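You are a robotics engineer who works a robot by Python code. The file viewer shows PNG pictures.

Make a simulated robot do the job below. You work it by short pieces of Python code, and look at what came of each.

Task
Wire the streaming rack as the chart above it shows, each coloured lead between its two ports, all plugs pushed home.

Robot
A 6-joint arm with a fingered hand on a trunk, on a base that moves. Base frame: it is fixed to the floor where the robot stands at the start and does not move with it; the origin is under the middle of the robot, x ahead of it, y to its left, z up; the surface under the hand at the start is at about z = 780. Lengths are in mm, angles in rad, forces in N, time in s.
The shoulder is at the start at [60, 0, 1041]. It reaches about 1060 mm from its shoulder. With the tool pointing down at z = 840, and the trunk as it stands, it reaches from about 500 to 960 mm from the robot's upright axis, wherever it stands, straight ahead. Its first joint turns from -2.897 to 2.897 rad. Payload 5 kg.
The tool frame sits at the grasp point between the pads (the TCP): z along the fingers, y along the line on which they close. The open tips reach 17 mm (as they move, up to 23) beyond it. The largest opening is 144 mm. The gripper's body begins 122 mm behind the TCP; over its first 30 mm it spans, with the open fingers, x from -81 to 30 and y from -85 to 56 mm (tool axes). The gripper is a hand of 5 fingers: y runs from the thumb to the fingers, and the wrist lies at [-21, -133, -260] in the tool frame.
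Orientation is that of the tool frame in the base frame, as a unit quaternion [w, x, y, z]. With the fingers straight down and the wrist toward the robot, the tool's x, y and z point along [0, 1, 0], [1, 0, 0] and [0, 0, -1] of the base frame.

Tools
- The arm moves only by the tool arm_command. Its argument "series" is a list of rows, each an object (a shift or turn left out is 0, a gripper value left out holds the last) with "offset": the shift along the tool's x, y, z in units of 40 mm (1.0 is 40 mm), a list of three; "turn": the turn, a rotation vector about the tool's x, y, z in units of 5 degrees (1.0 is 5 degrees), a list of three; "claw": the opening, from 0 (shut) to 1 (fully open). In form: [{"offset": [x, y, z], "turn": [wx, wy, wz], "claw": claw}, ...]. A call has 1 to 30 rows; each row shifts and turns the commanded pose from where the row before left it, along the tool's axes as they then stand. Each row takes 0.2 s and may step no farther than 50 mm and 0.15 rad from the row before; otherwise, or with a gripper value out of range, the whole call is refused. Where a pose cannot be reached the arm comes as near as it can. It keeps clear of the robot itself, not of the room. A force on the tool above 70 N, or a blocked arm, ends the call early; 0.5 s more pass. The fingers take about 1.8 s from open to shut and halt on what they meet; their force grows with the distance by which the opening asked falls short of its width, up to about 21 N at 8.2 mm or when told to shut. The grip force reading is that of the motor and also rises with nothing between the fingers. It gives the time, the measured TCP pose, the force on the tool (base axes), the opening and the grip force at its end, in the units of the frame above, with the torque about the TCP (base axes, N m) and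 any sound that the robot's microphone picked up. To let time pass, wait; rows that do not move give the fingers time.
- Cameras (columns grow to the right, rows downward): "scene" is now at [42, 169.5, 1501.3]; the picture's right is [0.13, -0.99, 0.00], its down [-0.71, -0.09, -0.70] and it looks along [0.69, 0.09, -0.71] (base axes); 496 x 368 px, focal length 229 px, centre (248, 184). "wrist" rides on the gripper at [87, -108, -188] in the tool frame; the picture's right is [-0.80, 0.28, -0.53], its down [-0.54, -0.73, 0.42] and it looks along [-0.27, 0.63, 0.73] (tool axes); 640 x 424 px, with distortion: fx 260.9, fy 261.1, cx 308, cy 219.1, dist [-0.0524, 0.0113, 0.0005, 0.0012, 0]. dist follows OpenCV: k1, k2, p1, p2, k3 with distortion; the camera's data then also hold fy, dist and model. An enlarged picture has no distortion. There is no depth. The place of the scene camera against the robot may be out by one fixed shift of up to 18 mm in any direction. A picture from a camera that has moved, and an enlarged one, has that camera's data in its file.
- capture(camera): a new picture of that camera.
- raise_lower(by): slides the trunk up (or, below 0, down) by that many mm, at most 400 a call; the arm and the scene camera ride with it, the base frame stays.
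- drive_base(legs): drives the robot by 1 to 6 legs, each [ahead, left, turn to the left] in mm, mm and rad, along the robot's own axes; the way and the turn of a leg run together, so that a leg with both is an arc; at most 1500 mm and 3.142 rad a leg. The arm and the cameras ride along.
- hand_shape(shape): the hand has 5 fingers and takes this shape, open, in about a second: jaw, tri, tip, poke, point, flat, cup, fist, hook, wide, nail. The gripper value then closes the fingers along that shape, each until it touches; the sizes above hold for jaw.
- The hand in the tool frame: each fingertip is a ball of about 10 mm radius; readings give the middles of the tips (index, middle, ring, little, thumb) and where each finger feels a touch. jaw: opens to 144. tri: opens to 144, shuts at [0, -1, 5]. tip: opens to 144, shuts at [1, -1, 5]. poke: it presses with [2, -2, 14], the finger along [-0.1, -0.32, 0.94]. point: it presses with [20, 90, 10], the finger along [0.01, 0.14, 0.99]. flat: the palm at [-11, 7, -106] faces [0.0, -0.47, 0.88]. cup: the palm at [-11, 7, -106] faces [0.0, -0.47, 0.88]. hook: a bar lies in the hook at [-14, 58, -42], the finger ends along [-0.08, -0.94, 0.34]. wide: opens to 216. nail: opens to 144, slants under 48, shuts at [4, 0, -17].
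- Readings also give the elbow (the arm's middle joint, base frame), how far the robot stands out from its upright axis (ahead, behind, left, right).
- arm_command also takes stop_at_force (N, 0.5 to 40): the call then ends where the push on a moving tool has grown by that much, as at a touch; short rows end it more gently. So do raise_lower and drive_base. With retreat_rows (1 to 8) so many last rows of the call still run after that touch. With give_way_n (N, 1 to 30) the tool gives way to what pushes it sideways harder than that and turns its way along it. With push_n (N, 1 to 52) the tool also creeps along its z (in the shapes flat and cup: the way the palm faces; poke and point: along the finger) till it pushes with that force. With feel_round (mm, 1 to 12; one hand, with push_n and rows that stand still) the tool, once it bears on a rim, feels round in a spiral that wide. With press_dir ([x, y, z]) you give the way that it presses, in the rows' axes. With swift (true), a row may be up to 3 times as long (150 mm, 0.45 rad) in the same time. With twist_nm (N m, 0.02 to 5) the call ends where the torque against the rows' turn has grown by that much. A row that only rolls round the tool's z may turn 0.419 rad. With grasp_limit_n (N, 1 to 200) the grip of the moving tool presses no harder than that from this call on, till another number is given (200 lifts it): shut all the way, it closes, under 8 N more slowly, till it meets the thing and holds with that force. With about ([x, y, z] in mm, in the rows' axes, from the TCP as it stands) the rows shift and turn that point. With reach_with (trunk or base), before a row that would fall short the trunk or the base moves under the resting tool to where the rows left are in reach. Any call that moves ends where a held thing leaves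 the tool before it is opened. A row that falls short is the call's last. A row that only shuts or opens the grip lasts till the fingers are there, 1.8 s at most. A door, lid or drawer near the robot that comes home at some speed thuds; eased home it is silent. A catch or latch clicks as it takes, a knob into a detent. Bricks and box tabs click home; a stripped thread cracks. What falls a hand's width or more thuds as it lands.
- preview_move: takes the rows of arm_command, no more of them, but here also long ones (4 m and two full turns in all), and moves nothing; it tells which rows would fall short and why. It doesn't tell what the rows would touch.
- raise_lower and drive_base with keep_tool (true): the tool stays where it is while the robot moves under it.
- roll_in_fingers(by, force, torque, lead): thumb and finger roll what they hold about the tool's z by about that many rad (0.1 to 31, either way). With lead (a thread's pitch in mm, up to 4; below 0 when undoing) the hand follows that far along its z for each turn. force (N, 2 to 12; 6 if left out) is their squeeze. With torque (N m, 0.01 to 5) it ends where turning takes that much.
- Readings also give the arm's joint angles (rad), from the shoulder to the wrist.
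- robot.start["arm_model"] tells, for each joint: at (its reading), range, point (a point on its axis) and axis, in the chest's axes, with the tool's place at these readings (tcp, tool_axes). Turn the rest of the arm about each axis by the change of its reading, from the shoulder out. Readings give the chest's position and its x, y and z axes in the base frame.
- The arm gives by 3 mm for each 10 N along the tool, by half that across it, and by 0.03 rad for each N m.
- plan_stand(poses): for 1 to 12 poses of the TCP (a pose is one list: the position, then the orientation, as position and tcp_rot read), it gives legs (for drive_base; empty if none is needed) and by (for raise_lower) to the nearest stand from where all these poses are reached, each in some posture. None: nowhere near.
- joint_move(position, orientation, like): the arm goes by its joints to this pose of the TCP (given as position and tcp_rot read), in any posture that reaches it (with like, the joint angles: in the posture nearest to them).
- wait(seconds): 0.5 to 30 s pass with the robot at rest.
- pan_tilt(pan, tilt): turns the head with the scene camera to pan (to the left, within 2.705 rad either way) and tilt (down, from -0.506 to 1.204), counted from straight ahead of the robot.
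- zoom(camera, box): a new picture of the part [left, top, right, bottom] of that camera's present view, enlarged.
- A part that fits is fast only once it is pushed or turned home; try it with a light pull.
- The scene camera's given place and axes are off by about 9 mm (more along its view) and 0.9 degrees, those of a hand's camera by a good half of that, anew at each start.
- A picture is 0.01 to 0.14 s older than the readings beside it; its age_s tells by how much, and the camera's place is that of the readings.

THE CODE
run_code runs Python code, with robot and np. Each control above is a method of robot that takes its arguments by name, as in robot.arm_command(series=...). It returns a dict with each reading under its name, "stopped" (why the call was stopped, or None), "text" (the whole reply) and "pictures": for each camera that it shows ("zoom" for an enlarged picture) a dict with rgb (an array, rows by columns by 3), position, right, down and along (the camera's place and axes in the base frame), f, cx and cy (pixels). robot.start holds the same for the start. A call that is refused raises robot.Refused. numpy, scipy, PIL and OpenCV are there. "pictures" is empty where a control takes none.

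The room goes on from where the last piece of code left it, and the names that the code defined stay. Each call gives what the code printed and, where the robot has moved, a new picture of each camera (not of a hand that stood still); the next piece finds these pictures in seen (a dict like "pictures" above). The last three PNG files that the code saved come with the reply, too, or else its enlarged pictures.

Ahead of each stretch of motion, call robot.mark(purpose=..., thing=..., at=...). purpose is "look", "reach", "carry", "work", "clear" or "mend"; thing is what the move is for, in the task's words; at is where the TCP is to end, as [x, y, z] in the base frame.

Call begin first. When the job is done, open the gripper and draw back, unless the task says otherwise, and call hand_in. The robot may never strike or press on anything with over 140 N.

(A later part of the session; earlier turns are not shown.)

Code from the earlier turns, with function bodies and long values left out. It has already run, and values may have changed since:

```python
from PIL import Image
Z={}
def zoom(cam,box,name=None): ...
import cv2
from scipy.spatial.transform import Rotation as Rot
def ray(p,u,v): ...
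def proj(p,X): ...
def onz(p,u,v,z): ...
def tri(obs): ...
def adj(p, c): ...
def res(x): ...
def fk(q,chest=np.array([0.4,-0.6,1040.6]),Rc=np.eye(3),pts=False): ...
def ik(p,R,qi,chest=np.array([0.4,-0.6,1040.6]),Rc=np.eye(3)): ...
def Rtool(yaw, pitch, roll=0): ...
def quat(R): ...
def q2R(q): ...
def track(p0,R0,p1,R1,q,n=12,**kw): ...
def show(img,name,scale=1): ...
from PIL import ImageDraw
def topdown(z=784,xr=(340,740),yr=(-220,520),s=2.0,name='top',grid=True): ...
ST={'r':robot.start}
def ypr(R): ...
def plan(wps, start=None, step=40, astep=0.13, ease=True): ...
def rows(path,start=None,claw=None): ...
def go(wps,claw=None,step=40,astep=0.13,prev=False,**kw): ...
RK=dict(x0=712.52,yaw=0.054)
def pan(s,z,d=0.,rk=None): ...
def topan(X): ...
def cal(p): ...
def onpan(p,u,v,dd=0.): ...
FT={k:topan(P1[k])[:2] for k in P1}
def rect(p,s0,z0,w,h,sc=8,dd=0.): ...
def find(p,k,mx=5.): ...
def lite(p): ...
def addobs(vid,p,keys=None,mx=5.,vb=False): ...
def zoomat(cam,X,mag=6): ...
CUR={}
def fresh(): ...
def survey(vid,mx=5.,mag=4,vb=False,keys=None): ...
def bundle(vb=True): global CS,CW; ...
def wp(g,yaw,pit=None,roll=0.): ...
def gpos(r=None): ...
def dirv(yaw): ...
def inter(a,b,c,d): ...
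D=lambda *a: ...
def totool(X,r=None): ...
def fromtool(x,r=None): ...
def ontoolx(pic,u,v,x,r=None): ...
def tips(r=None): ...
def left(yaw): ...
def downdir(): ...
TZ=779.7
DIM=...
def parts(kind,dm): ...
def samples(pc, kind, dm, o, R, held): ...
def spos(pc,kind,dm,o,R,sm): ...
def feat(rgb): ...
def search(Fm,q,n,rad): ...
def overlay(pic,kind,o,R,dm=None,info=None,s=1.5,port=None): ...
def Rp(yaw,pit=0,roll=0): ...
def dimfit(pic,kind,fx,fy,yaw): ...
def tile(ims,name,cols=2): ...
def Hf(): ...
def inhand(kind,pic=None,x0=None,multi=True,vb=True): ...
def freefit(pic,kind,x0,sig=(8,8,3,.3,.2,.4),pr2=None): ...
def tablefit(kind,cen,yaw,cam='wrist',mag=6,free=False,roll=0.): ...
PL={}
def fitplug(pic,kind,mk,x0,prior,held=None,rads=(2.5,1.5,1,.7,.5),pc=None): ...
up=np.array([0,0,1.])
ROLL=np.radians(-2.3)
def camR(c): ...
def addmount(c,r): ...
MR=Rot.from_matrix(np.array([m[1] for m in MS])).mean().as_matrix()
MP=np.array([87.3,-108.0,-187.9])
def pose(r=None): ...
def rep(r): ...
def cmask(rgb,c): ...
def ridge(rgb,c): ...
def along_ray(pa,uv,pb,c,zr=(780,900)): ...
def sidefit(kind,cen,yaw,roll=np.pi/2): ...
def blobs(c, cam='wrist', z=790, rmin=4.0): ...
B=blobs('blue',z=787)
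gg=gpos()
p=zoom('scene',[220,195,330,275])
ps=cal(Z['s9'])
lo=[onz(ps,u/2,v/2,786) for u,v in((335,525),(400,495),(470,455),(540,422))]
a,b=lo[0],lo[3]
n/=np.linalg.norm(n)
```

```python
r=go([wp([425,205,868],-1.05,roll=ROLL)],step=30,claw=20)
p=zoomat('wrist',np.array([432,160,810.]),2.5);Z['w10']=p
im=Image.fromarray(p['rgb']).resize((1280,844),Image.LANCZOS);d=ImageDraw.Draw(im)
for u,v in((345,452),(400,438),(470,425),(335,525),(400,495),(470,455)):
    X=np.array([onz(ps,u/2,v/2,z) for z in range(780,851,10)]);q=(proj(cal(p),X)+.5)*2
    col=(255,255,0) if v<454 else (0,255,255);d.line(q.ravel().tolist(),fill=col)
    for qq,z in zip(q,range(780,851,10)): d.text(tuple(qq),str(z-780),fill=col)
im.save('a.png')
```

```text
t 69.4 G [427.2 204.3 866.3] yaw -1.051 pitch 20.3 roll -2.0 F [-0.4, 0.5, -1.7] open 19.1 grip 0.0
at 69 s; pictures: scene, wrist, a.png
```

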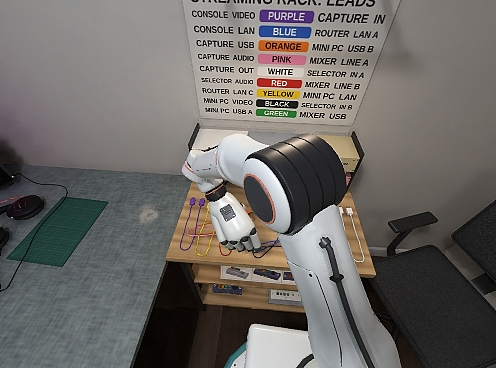

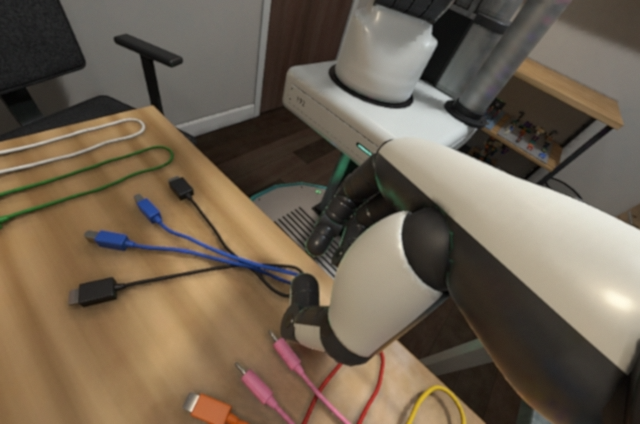

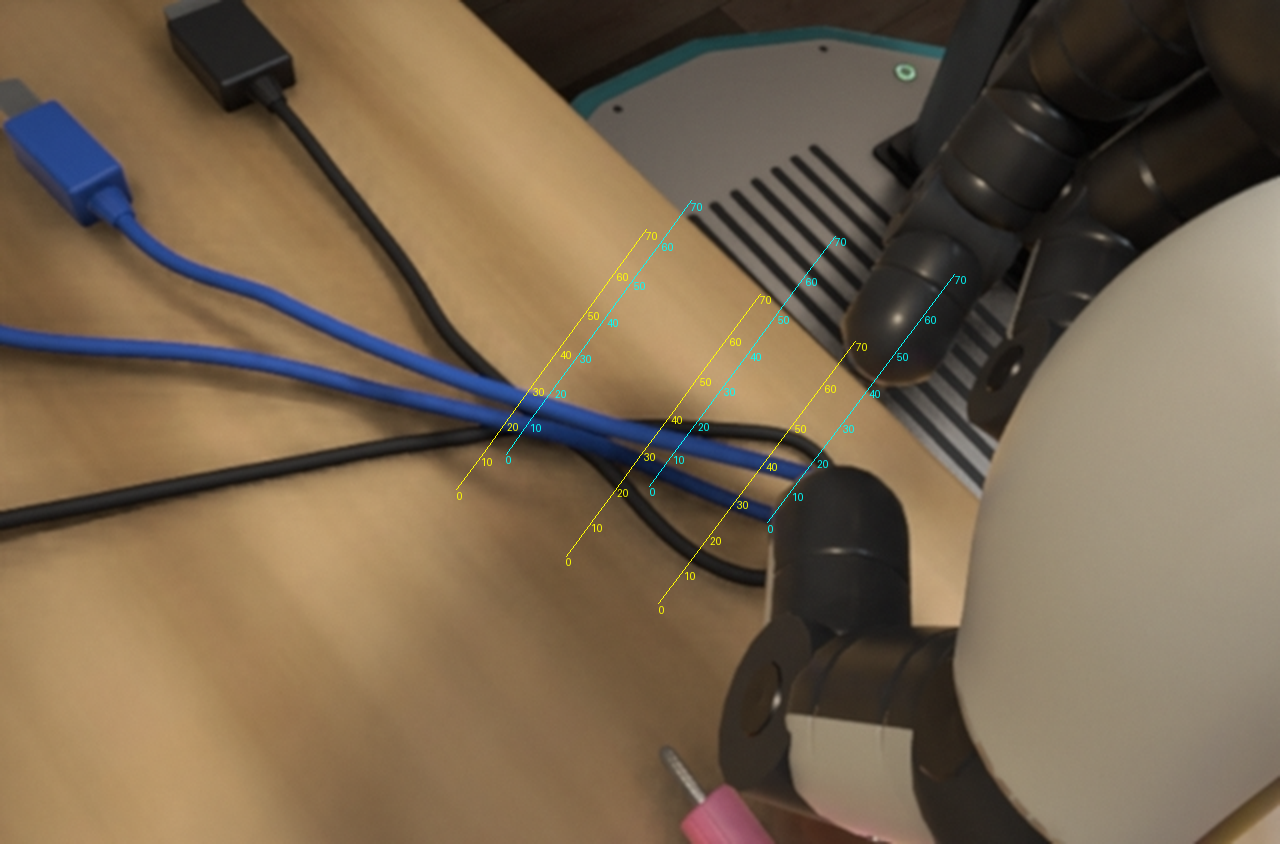

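```python
U=onz(ps,360/2,448/2,821.5);print(U)
yaw=-1.05
r=go([wp(U+[0,3,22],yaw,roll=ROLL),wp(U+[0,0,3],yaw,roll=ROLL)],step=15)
p=zoomat('wrist',gpos(),3);show(p['rgb'],'a',1.2)
r=rep(robot.arm_command(series=[{'claw':0.0}],grasp_limit_n=8))
rt=-left(-0.97)
r=go([wp(U+rt*12+[0,0,0],yaw,roll=ROLL),wp(U+rt*28+[0,0,-9],yaw,roll=ROLL)],step=10)
p=zoomat('wrist',gpos()+dirv(yaw)*30-[0,0,15],2.2);show(p['rgb'],'b',1.5)
p=zoom('scene',[220,205,330,285]);show(p['rgb'],'c',2)
```

```text
[425.64 180.41 821.5 ]
t 70.8 G [425.4 181.9 825.8] yaw -1.054 pitch 20.0 roll -2.8 F [-0.4, 0.1, 0.5] open 19.1 grip 0.0 
t 72.3 G [425.3 181.8 825.8] yaw -1.053 pitch 19.9 roll -2.7 F [0.4, 0.2, 0.1] open 0.0 grip 8.1 
   > mean force: [-0.06, -0.24, 0.01]
t 73.8 G [403.4 165.1 813.8] yaw -1.053 pitch 19.9 roll -2.0 F [0.1, -0.6, 0.6] open 0.0 grip 8.3
at 74 s; pictures: scene, wrist, a.png, b.png, c.png
```

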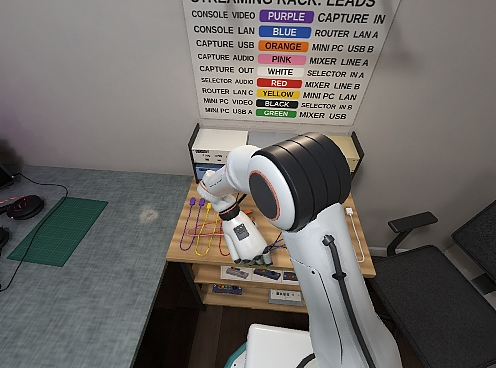

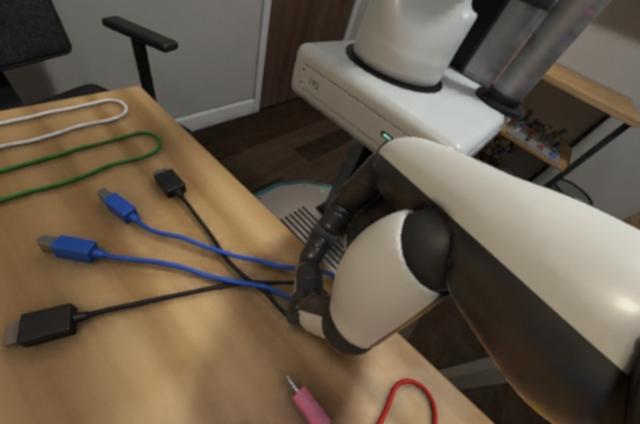

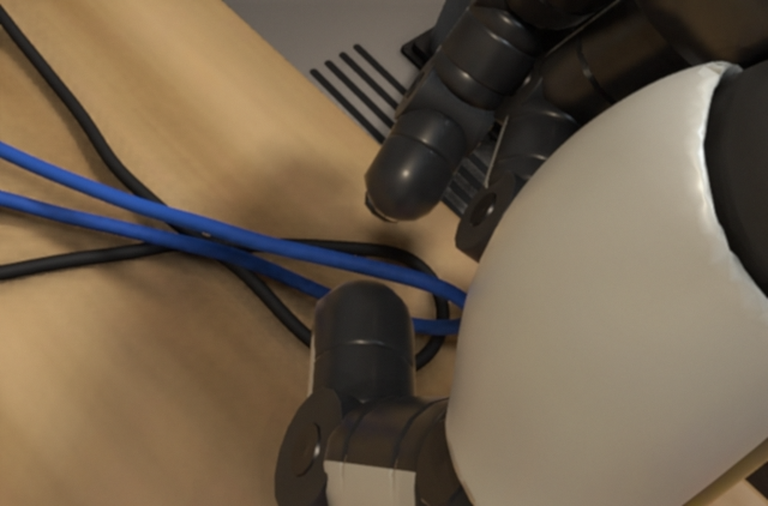

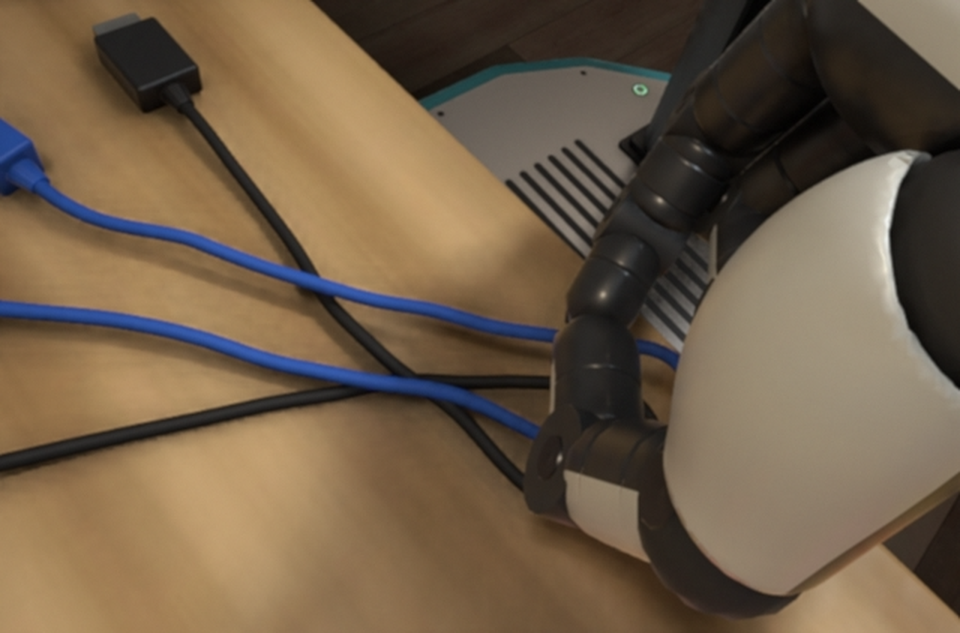

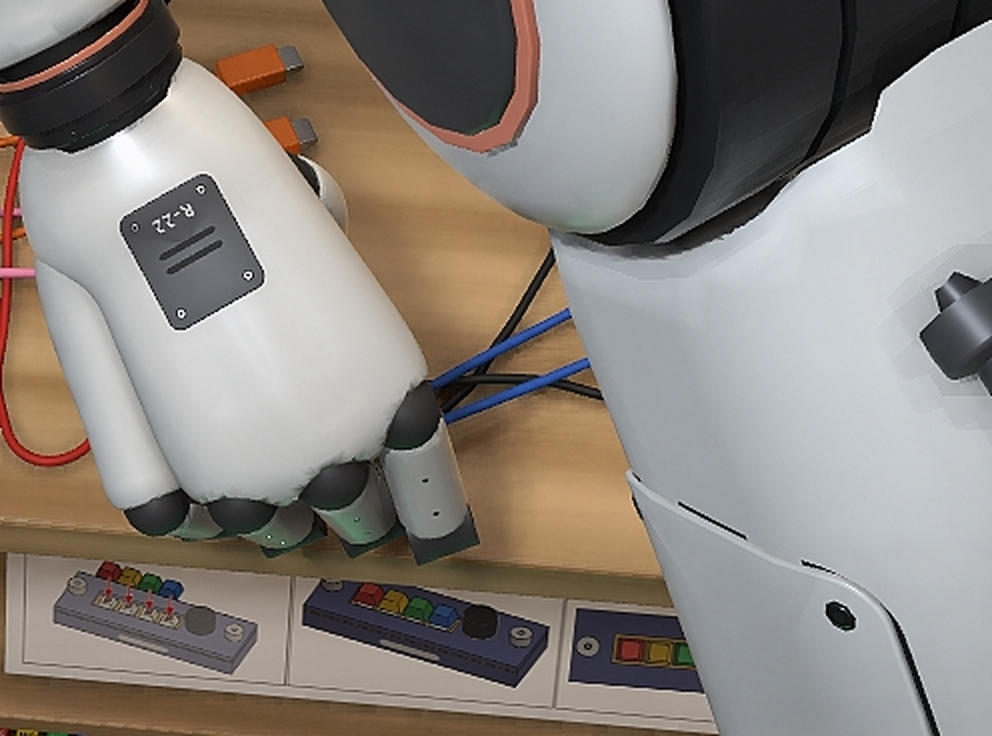

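```python
gg=gpos()
r=go([wp(gg+rt*5+[0,0,-10],yaw,roll=ROLL),wp(gg+rt*7+[0,0,-20],yaw,roll=ROLL)],step=5,stop_at_force=2)
p=zoomat('wrist',np.array([500,50,790.]),3);show(p['rgb'],'b',1.5)
```

```text
t 75.9 G [396.9 161.  793.5] yaw -1.047 pitch 20.0 roll -2.1 F [0.7, 0.1, 2.0] open 0.0 grip 8.0 STOP
   > stopped in row 6: the force on the tool changed by as much as was asked
at 76 s; pictures: scene, wrist, b.png
```

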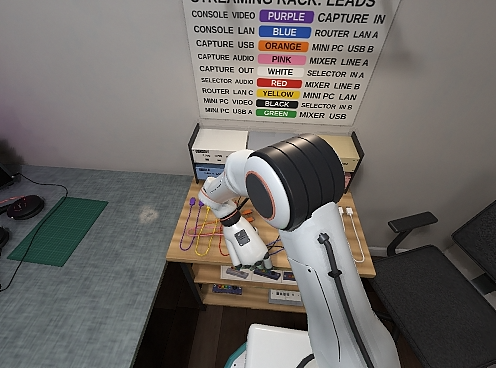

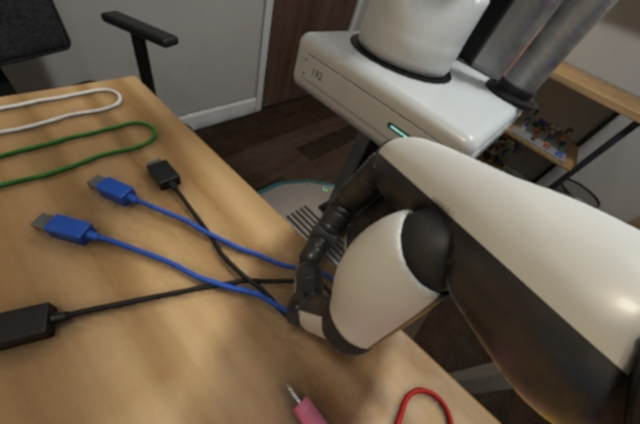

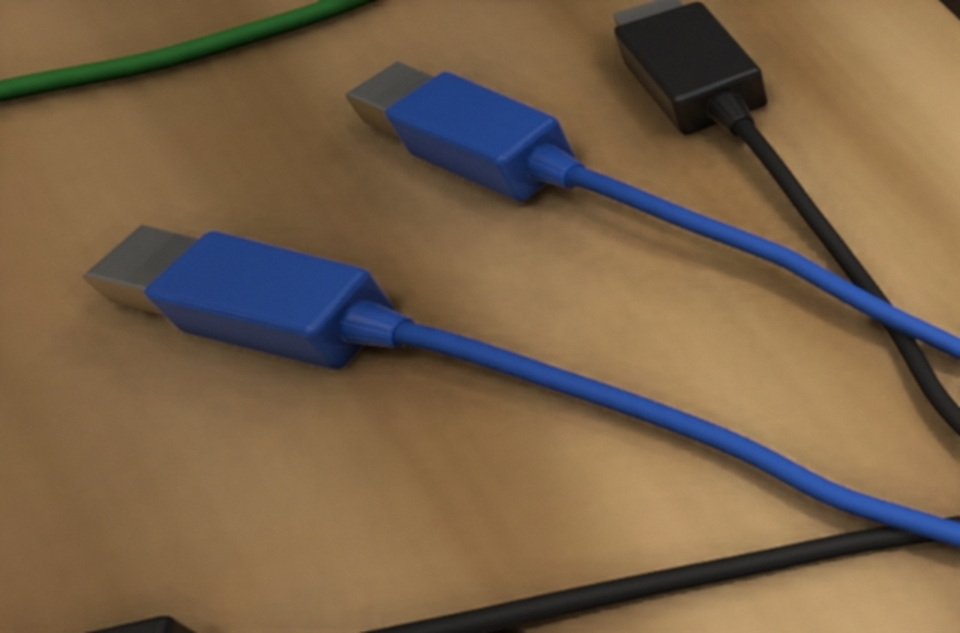

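```python
def locate(c,kind,near,yawhint,cam='wrist'):
    B=blobs(c,cam,z=TZ+DIM[kind]['H']*0.65);b=min(B,key=lambda b:np.hypot(*(b[0]-np.array(near[:2]))))
    yw=b[1]+np.pi*np.round((yawhint-b[1])/np.pi)
    res=tablefit(kind,b[0],yw,cam)
    return res
robot.mark(purpose='clear',thing='blue lead',at=[400,160,815])
r=rep(robot.arm_command(series=[{'claw':26/144}]))
PL['b1']=locate('blue','lan',[530,25],-1.1);PL['b2']=locate('blue','lan',[475,15],-1.2);tile([PL['b1']['im'],PL['b2']['im']],'a')
```

```text
t 77.1 G [396.5 160.9 793.8] yaw -1.047 pitch 20.0 roll -2.0 F [-0.6, -0.4, 1.6] open 27.0 grip 0.1 
   > mean force: [-0.34, -0.73, 1.32]
lan front [534.44  13.98 786.2 ] yaw -0.972 pitch -0.3 roll -0.2 good 0.88
lan front [491.43  -7.59 786.19] yaw -1.118 pitch -1.9 roll -0.1 good 0.76
at 77 s; pictures: scene, wrist, a.png
```

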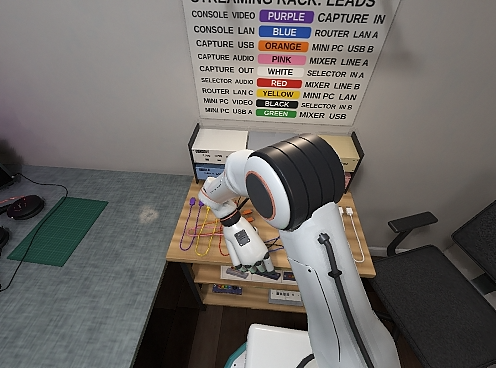

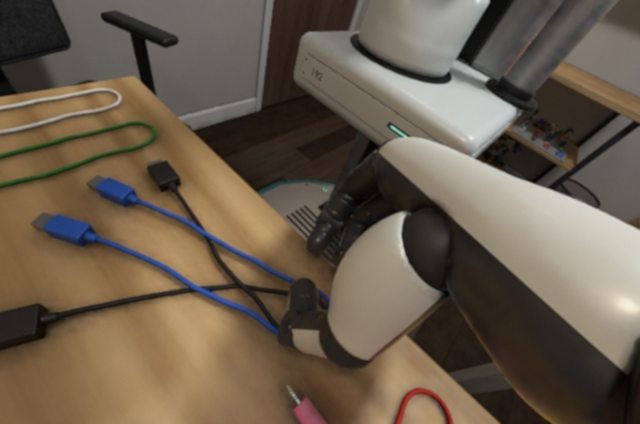

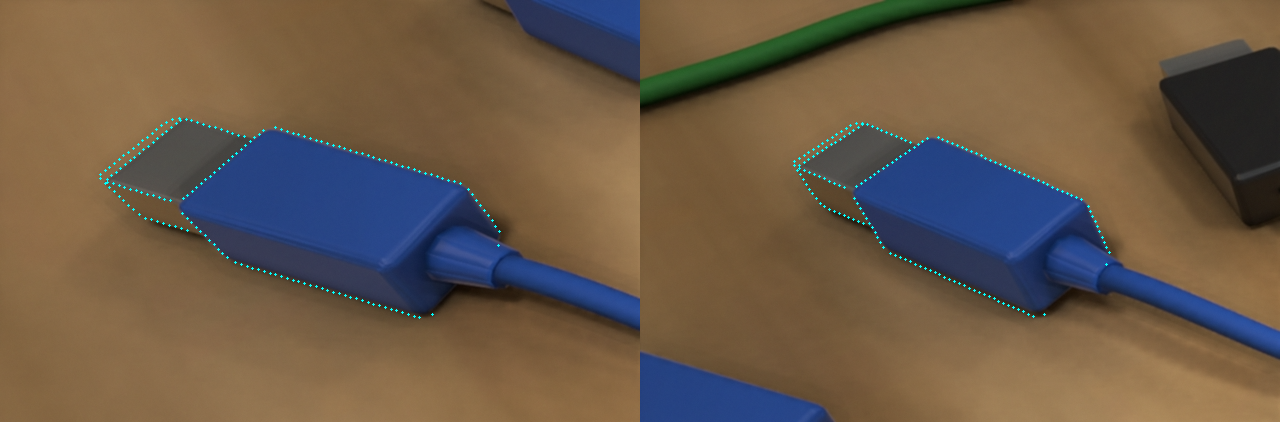

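```python
def touchmid(r=None):
    t=(r or ST['r']).get('touch')
    return t
def hover(k,thing,side=0.,h=32,via=(),claw=None,back=18.):
    yaw=k['yaw'];g=k['front']-back*dirv(yaw);g[2]=TZ
    robot.mark(purpose='reach',thing=thing,at=[float(g[0]),float(g[1]),775.])
    return go(list(via)+[wp(g+left(yaw)*side+up*h,yaw,roll=ROLL)],claw=claw or DIM[k['kind']]['W']+11,step=38)
def settle(k,path,back=18.,dyaw=0.):
    # path: list of (side, height); the last one is the touch-down line
    yaw=k['yaw'];g=k['front']-back*dirv(yaw);g[2]=TZ;L=left(yaw);n=len(path)
    go([wp(g+L*s+up*h,yaw+dyaw*(i/(n-1) if n>1 else 1),roll=ROLL) for i,(s,h) in enumerate(path)],step=8)
    r=go([wp(g+L*path[-1][0]+up*6,yaw+dyaw,roll=ROLL)],step=3,stop_at_force=2.0)
    print('height',round(gpos()[2]-TZ,1));return r
def shut(lim=8,dz=-0.7):
    p,R=pose();r=rep(robot.arm_command(series=[{'offset':[float(a) for a in R.T@np.array([0,0,dz])/40],'claw':0.0}],grasp_limit_n=lim));print(r['fingertips']);return r
def look(mag=4,name='b',s=1.5,off=(0,0,0)):
    p=zoomat('wrist',gpos()+np.array(off),mag);show(p['rgb'],name,s);return p
gg=gpos()
r=hover(PL['b1'],'blue plug',side=5,via=[wp(gg+[3,-3,30],-1.04,roll=ROLL),wp([470,85,835],-1.0,roll=ROLL)])
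PL['b1']=tablefit('lan',PL['b1']['front']-14*dirv(-0.97),-0.97);PL['b1']['im'].save('a.png')
r=settle(PL['b1'],[(5,22),(8,19),(17,17)],back=19,dyaw=0.13);look()
```

```text
t 79.0 G [530.2  30.9 810.6] yaw -0.975 pitch 19.6 roll -2.5 F [-0.5, -0.1, 0.0] open 26.5 grip 0.1 
lan front [534.49  14.35 786.19] yaw -0.973 pitch 0.6 roll -0.1 good 0.78
t 80.2 G [536.9  41.7 797.9] yaw -0.840 pitch 20.2 roll -2.5 F [-0.6, -0.7, 2.7] open 26.4 grip 0.0 
   > touch: [-, -, -, -, [-3.3, -42.0, -13.1]]
t 81.2 G [536.5  42.1 800.2] yaw -0.839 pitch 20.3 roll -2.2 F [-0.9, -1.4, 1.6] open 26.7 grip 0.0 STOP
   > touch: [-, -, -, -, [-3.6, -43.6, -12.6]]
   > stopped in row 2: the force on the tool changed by as much as was asked
height 20.5
at 81 s; pictures: scene, wrist, a.png, b.png
```

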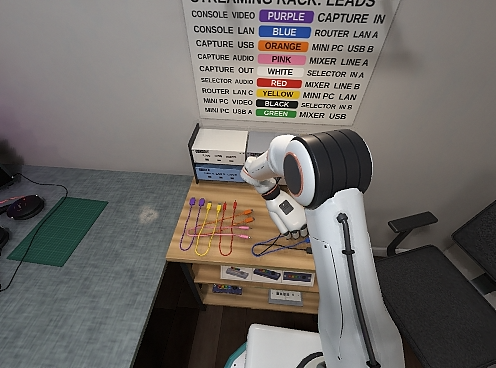

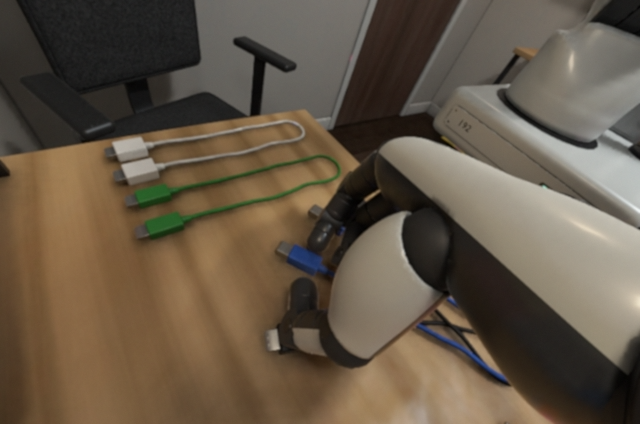

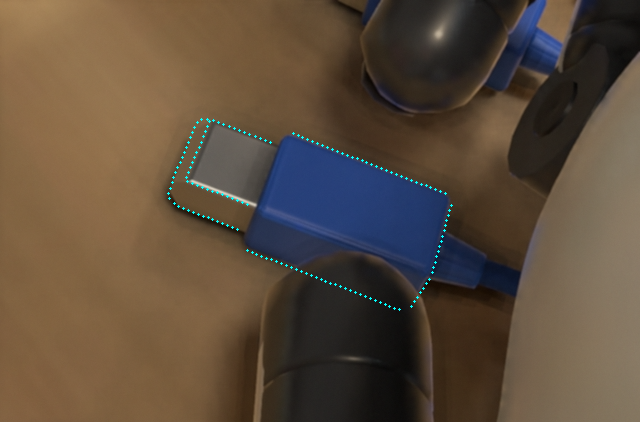

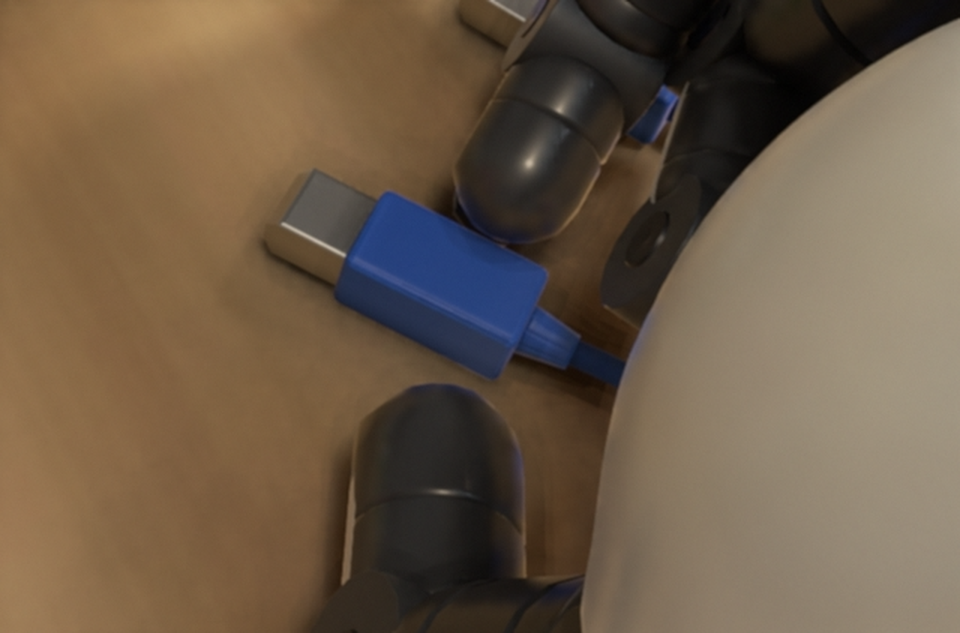

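```python
w=dict(CUR['wrist']);w.update({k:Z['w10'][k] for k in('position','right','down','along')})
a,b,c=[onz(cal(w),u,v,z) for u,v,z in((78,295,788),(118,287,788),(70,299,787))];print(a,b,c)
PL['k2']=dict(front=np.r_[a[:2],785.7],yaw=float(np.arctan2(*(a-b)[1::-1])),kind='hdmi')
PL['b1']=tablefit('lan',gpos()-left(-0.84)*8,-0.97)
from shapely.geometry import Polygon
```

```text
[582.47  76.57 788.  ] [552.96  89.23 788.  ] [589.   75.8 787. ]
lan front [540.63  19.1  786.25] yaw -0.953 pitch 0.1 roll -0.1 good 0.91
Traceback (most recent call last):
  File "code52", line 6, in <module>
    from shapely.geometry import Polygon
ModuleNotFoundError: No module named 'shapely'
at 81 s; pictures: 289_zoom.png
```

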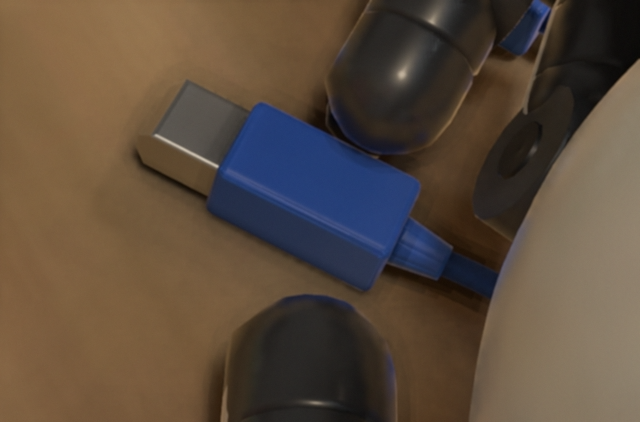

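```python
def rectp(o,yaw,x0,x1,y0,y1):
    return np.array([np.array(o[:2])+dirv(yaw)[:2]*x+left(yaw)[:2]*y for x,y in((x0,y0),(x1,y0),(x1,y1),(x0,y1))])
def plugpolys(k):
    d=DIM[k['kind']];return [rectp(k['front'],k['yaw'],-28,0,-d['W']/2,d['W']/2),rectp(k['front'],k['yaw'],0,d['sl'],-d['sw']/2,d['sw']/2),rectp(k['front'],k['yaw'],-37,-28,-3.5,3.5)]
def handpolys(g,yaw,op):
    h=op/2+11;return [rectp(g,yaw,-13,12,h-10,h+33),rectp(g,yaw,-11,10,-h-31,-h+8)]
def planview(keys,hands,cen,name='a',s=4,R=90):
    im=Image.new('RGB',(2*R*s,2*R*s),'white');d=ImageDraw.Draw(im);T=lambda P:[((cen[1]+R-y)*s,(cen[0]+R-x)*s) for x,y in P]
    for k in keys:
        for P in plugpolys(PL[k]): d.polygon(T(P),fill=(160,160,200))
        d.text(T([PL[k]['front'][:2]])[0],k,fill='black')
    for (g,yw,op),col in zip(hands,('red','green','blue','orange')):
        for P in handpolys(g,yw,op): d.polygon(T(P),outline=col)
    for gx in range(int(cen[0]-R)//20*20,int(cen[0]+R),20): d.text(T([(gx,cen[1]+R)])[0],str(gx),fill='black')
    for gy in range(int(cen[1]-R)//20*20,int(cen[1]+R),20): d.text(T([(cen[0]+R,gy)])[0],str(gy),fill='black')
    im.save(name+'.png')
k=PL['b1'];g=k['front']-17*dirv(k['yaw'])
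planview(['b1','b2','k1','k2'],[(gpos(),-0.84,27),(g,k['yaw'],19),(g+dirv(-0.95)*16+left(-0.95)*0,-1.2,19)],g)
```

```text
at 81 s; pictures: a.png
```

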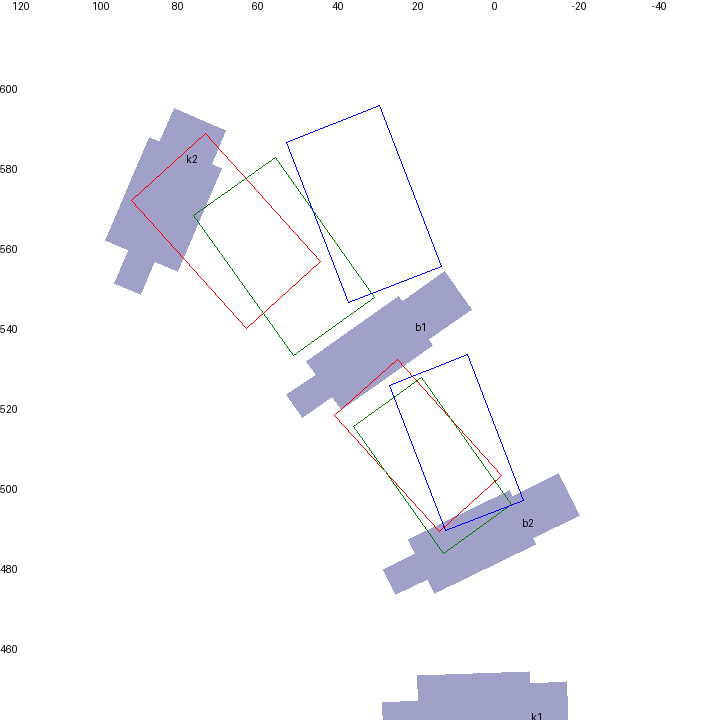

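```python
GN=np.array([2.8,-0.2,-16.6]);GT=np.array([0.6,-0.6,4.8]);PCN=np.array([3.6,-1.1,-16.8]);PCT=np.array([0.8,-0.1,4.8])
k=PL['b1'];yaw=k['yaw'];g=k['front']-18*dirv(yaw);g[2]=TZ
robot.mark(purpose='mend',thing='blue plug',at=[float(g[0]),float(g[1]),797.])
G=GT;PC=PCT
r=go([wp(g+up*36,yaw,roll=ROLL)],step=25)
r=rep(robot.hand_shape(shape='tip'))
r=go([wp(g+up*30,yaw,roll=ROLL)],claw=27);print(r['fingertips'])
if r['opening']>30: r=rep(robot.arm_command(series=[{'claw':27/144}]));print(r['fingertips'])
```

```text
t 82.2 G [529.9  34.7 815.5] yaw -0.955 pitch 20.0 roll -2.6 F [-0.4, -1.0, 0.0] open 27.0 grip 0.1 
t 83.1 G [530.   34.7 815.4] yaw -0.954 pitch 20.1 roll -2.7 F [-0.7, 0.4, 0.2] open 132.3 grip 0.1 
t 84.4 G [530.1  33.6 810.1] yaw -0.956 pitch 19.9 roll -1.9 F [1.0, -0.4, -0.2] open 99.5 grip 0.0 
[[0.1, 61.1, 6.1], [-11.4, -4.9, -67.6], [-35.6, -10.4, -78.7], [-52.4, -11.9, -88.0], [0.9, -62.8, 3.8]]
t 85.7 G [530.3  33.2 810.2] yaw -0.956 pitch 19.8 roll -2.0 F [-0.1, -0.3, 0.0] open 32.1 grip 5.3 
   > mean force: [0.0, 0.13, 0.11]
[[0.1, 24.3, 5.8], [-12.9, -4.7, -67.2], [-36.0, -10.2, -78.2], [-51.3, -12.4, -88.0], [0.0, -29.7, 3.0]]
at 86 s; pictures: scene, wrist
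```

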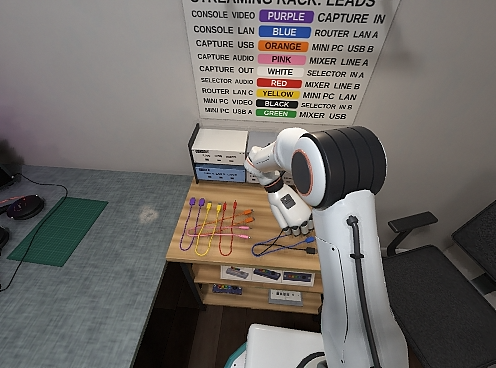

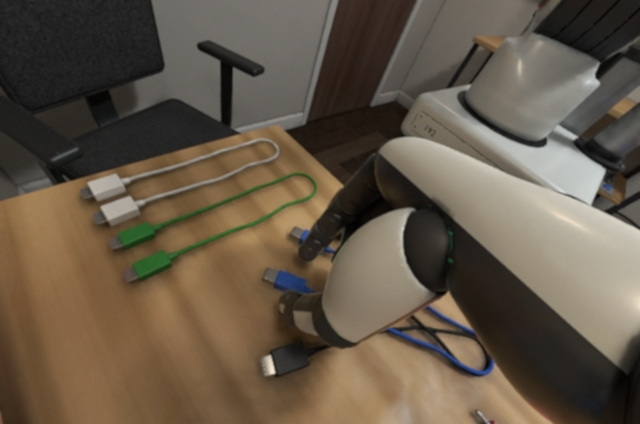

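```python
r=go([wp(g+up*24,yaw,roll=ROLL),wp(g+up*19,yaw,roll=ROLL)],step=4,claw=23);print(r['fingertips'],tips())
r=go([wp(g+up*6,yaw,roll=ROLL)],step=3,stop_at_force=3.0);print(r['fingertips'],tips(),'height',gpos()[2]-TZ)
p=look(5)
```

```text
t 86.8 G [529.6  33.3 797.8] yaw -0.955 pitch 20.3 roll -2.3 F [-0.2, 0.3, -0.1] open 24.5 grip 0.0 
[[1.0, 21.8, 6.6], [-11.8, -5.0, -67.2], [-34.9, -10.7, -77.9], [-51.2, -12.6, -86.1], [-0.2, -23.4, 4.1]] (array([ 0.4 , -0.8 ,  5.35]), np.float64(45.284986474548056))
t 88.0 G [529.9  34.7 794.4] yaw -0.954 pitch 20.2 roll -2.2 F [-0.4, -0.1, 0.3] open 24.1 grip 0.0 STOP
   > touch: [-, -, -, -, [-8.4, -24.5, 15.9]]
   > stopped in row 4: the force on the tool changed by as much as was asked
[[1.0, 21.8, 6.6], [-11.8, -5.0, -67.2], [-34.9, -10.7, -77.9], [-51.2, -12.6, -86.1], [-0.2, -23.4, 4.1]] (array([ 0.4 , -0.8 ,  5.35]), np.float64(45.284986474548056)) height 14.745697659691814
at 88 s; pictures: scene, wrist, b.png
```

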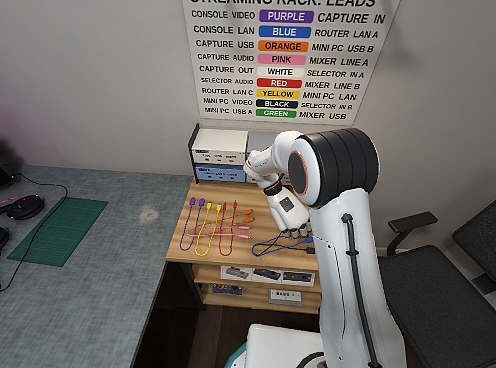

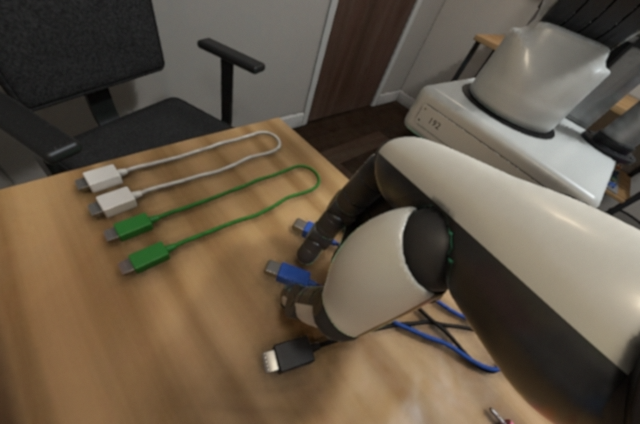

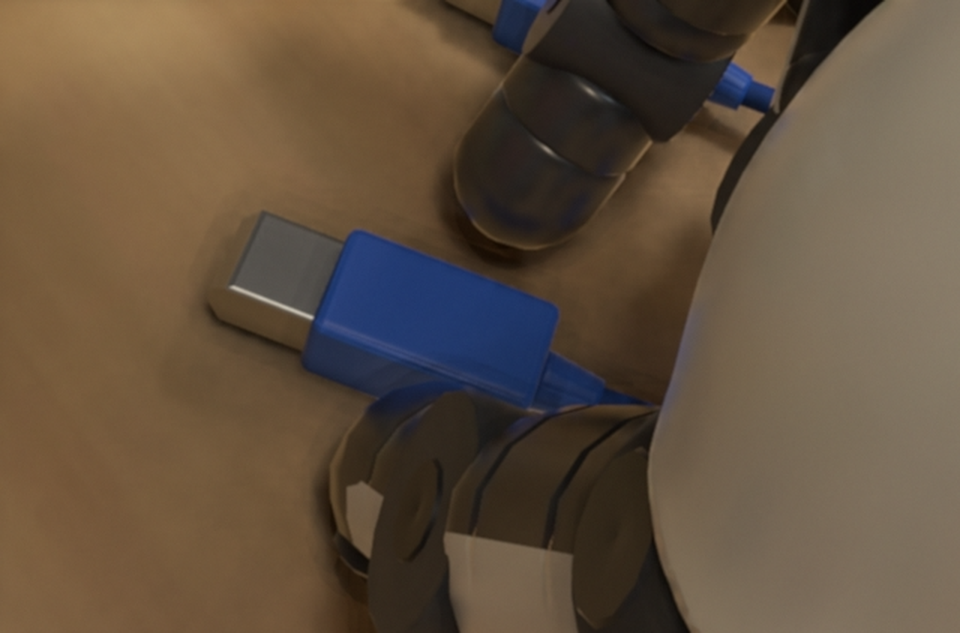

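```python
RT=np.radians(-1.0)
gg=gpos()+[0,0,-2.0]
rs=rows(plan([wp(gg,yaw,roll=RT)],step=2))+[{'claw':0.0}]
r=rep(robot.arm_command(series=rs,grasp_limit_n=4.5));print(r['fingertips'])
Z['t1']=zoomat('wrist',gpos()+dirv(yaw)*10-up*5,6)
robot.mark(purpose='carry',thing='blue plug to ROUTER LAN A',at=[685,420,848])
r=go([wp(gg+up*14+dirv(yaw)*6+left(yaw)*2,yaw,roll=RT)],step=7);print(r['fingertips'])
I1=inhand('lan',x0=[-18,0,6.5,0,0,0.015])
r=rep(robot.wait(seconds=3));print(r['fingertips'])
I2=inhand('lan',x0=I1['x'],multi=False)
tile([I1['im'].resize((640,422)),I2['im'].resize((640,422)),Image.fromarray(Z['t1']['rgb'])],'a')
```

```text
t 89.8 G [531.4  33.2 793.7] yaw -0.947 pitch 20.0 roll -0.9 F [1.2, 2.5, 6.0] open 10.9 grip 4.6 
   > touch: [[1.5, 6.1, 5.8], -, -, -, [-5.1, -16.3, 12.7]]
[[0.7, 14.2, 5.4], [-12.0, -4.6, -70.3], [-35.4, -10.0, -81.2], [-51.5, -10.8, -90.2], [-0.5, -19.1, 6.0]]
t 90.9 G [532.8  32.5 804.7] yaw -0.956 pitch 19.8 roll -1.3 F [0.1, 0.4, -0.1] open 8.5 grip 2.7 
   > touch: [[0.9, 6.5, 6.5], -, -, -, [0.8, -8.2, 5.2]]
[[1.0, 15.3, 6.0], [-12.4, -5.0, -76.9], [-35.1, -9.1, -87.5], [-52.0, -10.4, -94.4], [0.6, -16.7, 5.0]]
inhand [-17.79  -0.07   9.06] deg [ 0.84 -0.17  1.32] good 0.98
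t 94.0 G [532.8  32.7 804.6] yaw -0.956 pitch 19.8 roll -1.3 F [-0.1, 0.4, 0.4] open 8.7 grip 3.0 
   > mean force: [0.0, 0.02, -0.17]
   > touch: [[0.6, 6.1, 7.1], -, -, -, [0.5, -7.5, 6.1]]
[[1.0, 15.3, 6.0], [-12.4, -5.0, -76.9], [-35.9, -8.7, -86.9], [-52.0, -10.4, -94.4], [0.6, -16.7, 5.0]]
inhand [-17.74   0.     9.55] deg [0.73 0.45 1.11] good 0.96
at 94 s; pictures: scene, wrist, a.png
```

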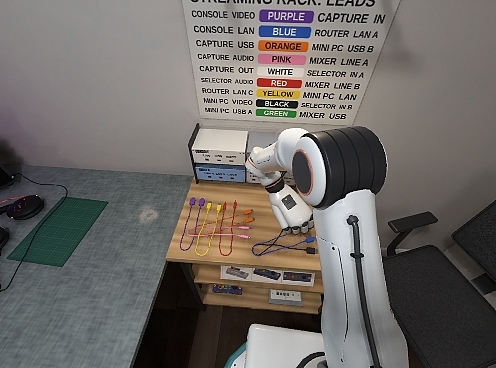

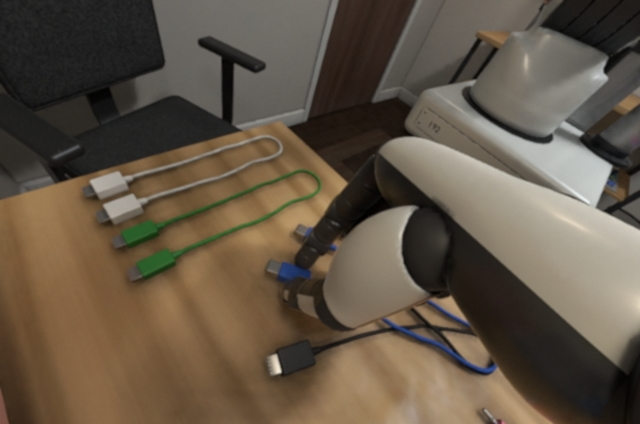

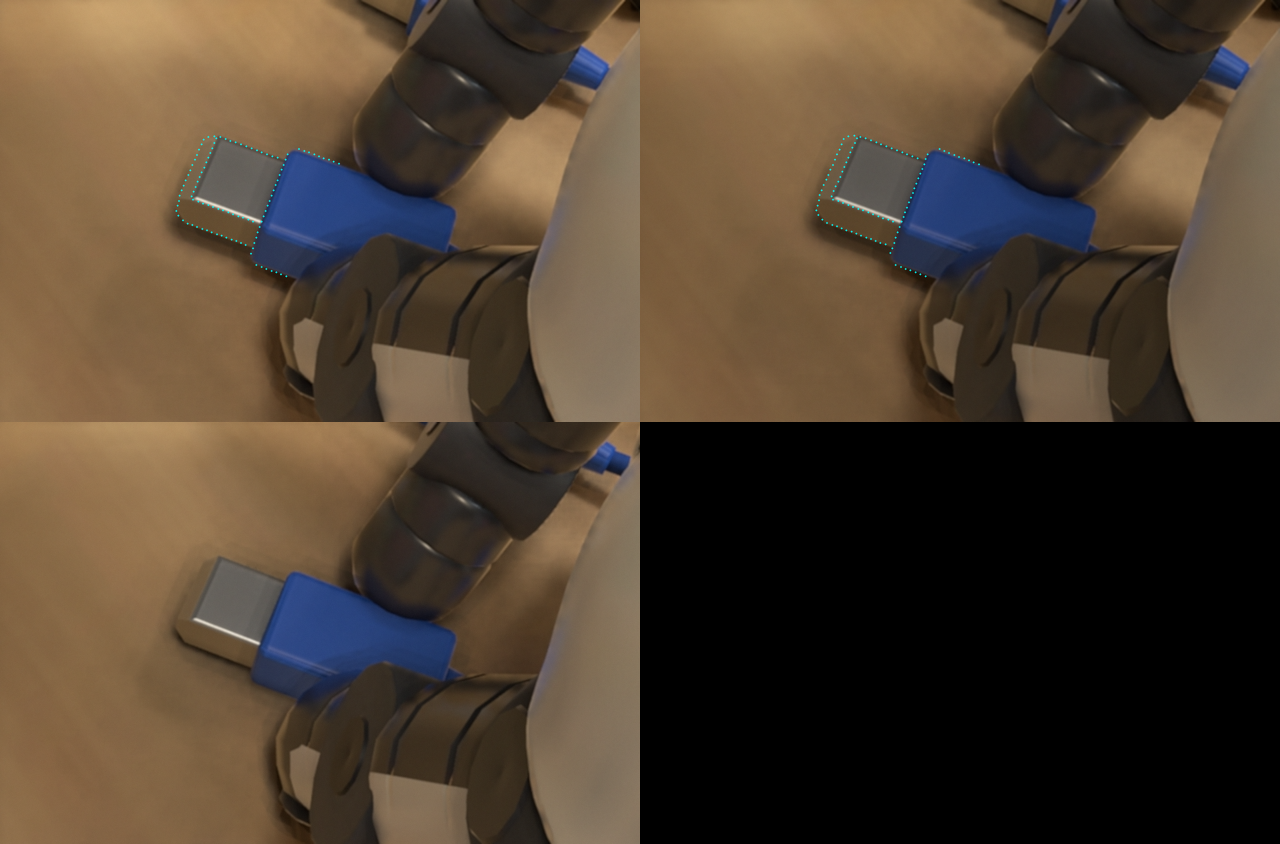

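```python
def shift(a,b,box):
    x0,y0,x1,y1=box;f=lambda p:p['rgb'][y0:y1,x0:x1].astype(np.float32).mean(2)
    W=np.eye(2,3,dtype=np.float32);cv2.findTransformECC(f(a),f(b),W,cv2.MOTION_EUCLIDEAN);return W[:,2]-[b['cx']-a['cx'],b['cy']-a['cy']],np.degrees(W[1,0])
print('creep px',shift(I1['pic'],I2['pic'],(190,130,330,260)))
def heldtable(pic,kind,front,yaw):
    dm=DIM[kind];mk=lambda x:(x[:3],Rp(*x[3:]),dm);x0=np.r_[front[:2],TZ+dm['H']/2,yaw,0,0]
    x,inf=fitplug(pic,kind,mk,x0,lambda x:(x-x0)/np.array([10,10,.1,.3,.02,.01]),held=lambda x:-18,rads=(3,2,1.5,1,.7,.5))
    R=camR(pic)@MR.T;p=pic['position']-R@MP;o=R.T@(x[:3]-p);Rl=R.T@Rp(*x[3:])
    print('on table, good %.2f'%inf['good'],'axis at pinch (tool)',o+Rl@[-18,0,0],'pinch in plug',Rl.T@(PC-o));return o,Rl
heldtable(Z['t1'],'lan',PL['b1']['front'],yaw)
r=go([wp([548,45,850],-0.8,roll=RT),wp([615,150,888],-0.2,roll=RT),wp([650,290,888],0.08,roll=RT)],step=28)
I3=inhand('lan',x0=I2['x'],multi=True);I3['im'].save('a.png');print(r['fingertips'])
```

```text
creep px (array([ 0.05, -0.15]), np.float32(0.043356672))
on table, good 0.85 axis at pinch (tool) [-1.93 -1.53 11.63] pinch in plug [-17.77  -1.35   7.37]
t 97.1 G [652.7 285.3 887.7] yaw 0.080 pitch 20.2 roll -1.0 F [-0.3, 0.2, -0.1] open 7.8 grip 2.9 
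   > touch: [[-0.1, 7.1, 8.0], -, -, -, [0.2, -7.0, 6.2]]
inhand [-17.95   0.08   9.44] deg [-0.09  1.43  3.22] good 0.98
[[1.0, 15.3, 6.0], [-11.7, -4.8, -76.6], [-34.7, -8.7, -87.0], [-52.0, -10.4, -94.4], [0.8, -17.3, 4.9]]
at 97 s; pictures: scene, wrist, a.png
```

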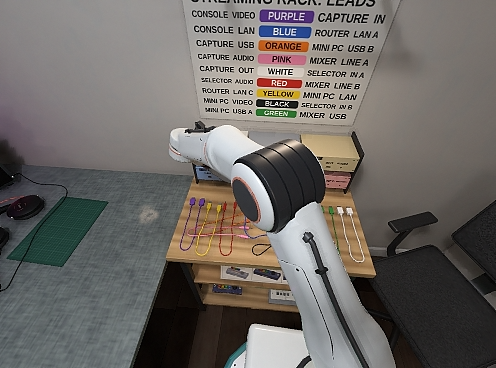

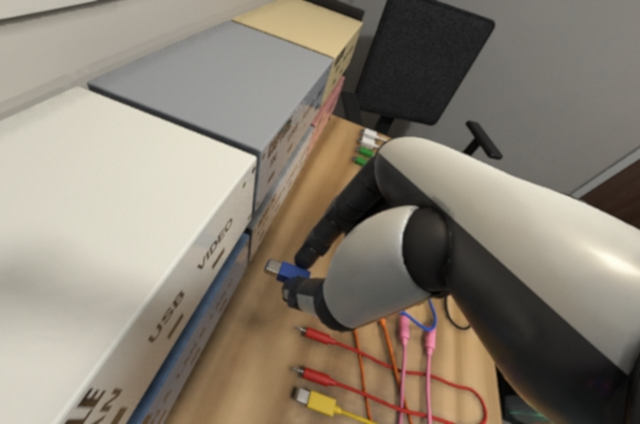

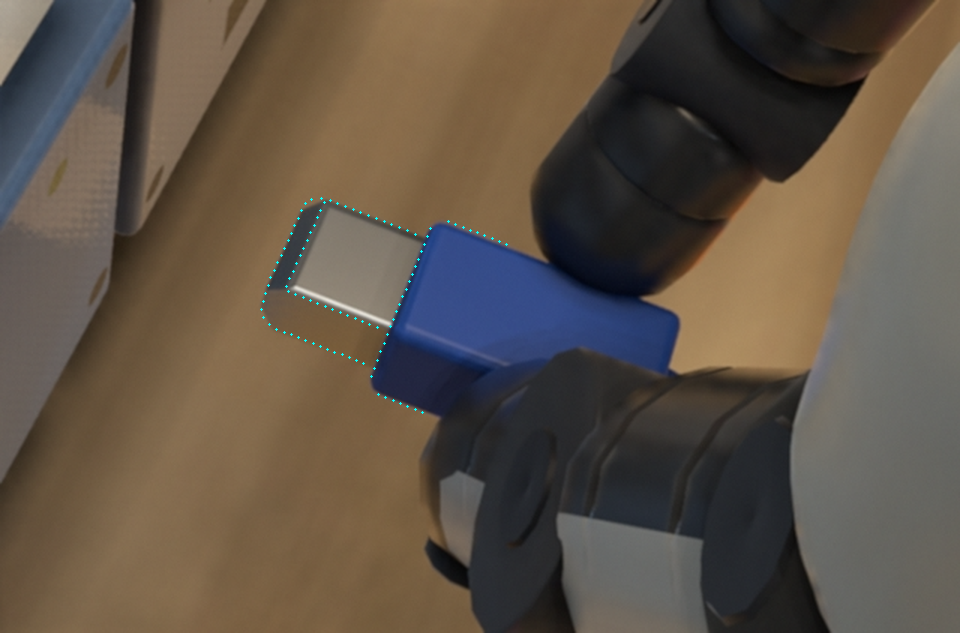

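```python
def inhand(kind,pic=None,x0=None,multi=True,vb=True,sh=0.5,sy=0.5,sr=0.03):
    if pic is None: fresh();pic=zoomat('wrist',gpos()+pose()[1]@Hf()@[10,0,-5],6)
    Rt=camR(pic)@MR.T;p=pic['position']-Rt@MP;c=PC;dm=DIM[kind];H=Hf()
    def loc(x):
        R=H@Rp(*x[3:6]);return c-R@x[:3],R
    def mk(x):
        o,R=loc(x);return p+Rt@o,Rt@R,dm
    x0=np.array(x0,float)
    pr=lambda x:np.array([(x[0]-x0[0])/8,(x[1]-x0[1])/sy,(x[2]-x0[2])/sh,x[3]/0.2,x[4]/0.3,(x[5]-x0[5])/(sr if kind!='aud' else 0.002)])*3
    best=None
    for dx,dp in (((0,0),(-3,0),(3,0),(0,-.15),(0,.15),(-3,.15),(3,-.15)) if multi else ((0,0),)):
        x,inf=fitplug(pic,kind,mk,x0+[dx,0,0,0,dp,0],pr,held=lambda x:x[0])
        if best is None or inf['good']>best[1]['good']: best=(x,inf)
        if inf['good']>0.95: break
    x,inf=best;o,R=loc(x)
    if vb: print('inhand',x[:3],'deg',np.degrees(x[3:]),'good %.2f'%inf['good'])
    return dict(x=x,o=o,R=R,kind=kind,im=overlay(pic,kind,*mk(x),inf),pic=pic,good=inf['good'])
def portframe(port):
    return pan(*FT[port]),Rp(RK['yaw'])
def at_port(port,ih,gap,ds=0,dz=0,roll=0.):
    o,R=portframe(port);R=R@Rp(0,0,roll);Rt=R@ih['R'].T
    tip=o+Rp(RK['yaw'])@[-gap,ds,dz];p=tip-Rt@(ih['o']+ih['R']@[DIM[ih['kind']]['sl'],0,0])
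    return (p,ypr(Rt))
def tiperr(port,ih):
    o,R=portframe(port);p,Rt=pose();e=R.T@(p+Rt@(ih['o']+ih['R']@[DIM[ih['kind']]['sl'],0,0])-o)
    a=Rot.from_matrix(R.T@Rt@ih['R']).as_euler('ZYX',degrees=True)*[1,-1,1]
    print('tip vs port (in, left, up)',e,'angles',a);return e
def portview(port,ih,name='a',s=2):
    pic=ih['pic'];p,Rt=pose();overlay(pic,ih['kind'],p+Rt@ih['o'],Rt@ih['R'],s=s,port=port).save(name+'.png')
PC=PCT=np.array([0.8,-0.8,4.8]);X0=[-18,0,7.6,0,0,0.03]
IH=inhand('lan',pic=I3['pic'],x0=X0)
w=at_port('rt_a',IH,7);w0=at_port('rt_a',IH,18,-30,18)
go([w0,w],prev=True)
r=go([w0,w],step=25)
IH=inhand('lan',x0=X0);tiperr('rt_a',IH);portview('rt_a',IH)
```

```text
inhand [-18.    -0.02   7.63] deg [0.11 0.2  1.93] good 0.95
5 every row is in reach
fingertips at the last pose, as now bent (base frame): [[665.0, 406.0, 844.0], [624.0, 427.0, 916.0], [599.0, 428.0, 918.0], [580.0, 430.0, 920.0], [663.0, 438.0, 844.0]]
t 99.0 G [663.4 421.1 841.8] yaw 0.052 pitch 19.6 roll -1.7 F [0.1, 0.2, -0.5] open 8.1 grip 2.7 
   > touch: [[1.4, 6.9, 6.7], -, -, -, [0.4, -8.2, 6.2]]
inhand [-17.98  -0.07   7.65] deg [2.87 0.05 2.01] good 0.89
tip vs port (in, left, up) [-8.46  4.53 -1.25] angles [ 3.1  -0.39  0.33]
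at 100 s; pictures: scene, wrist, a.png
```

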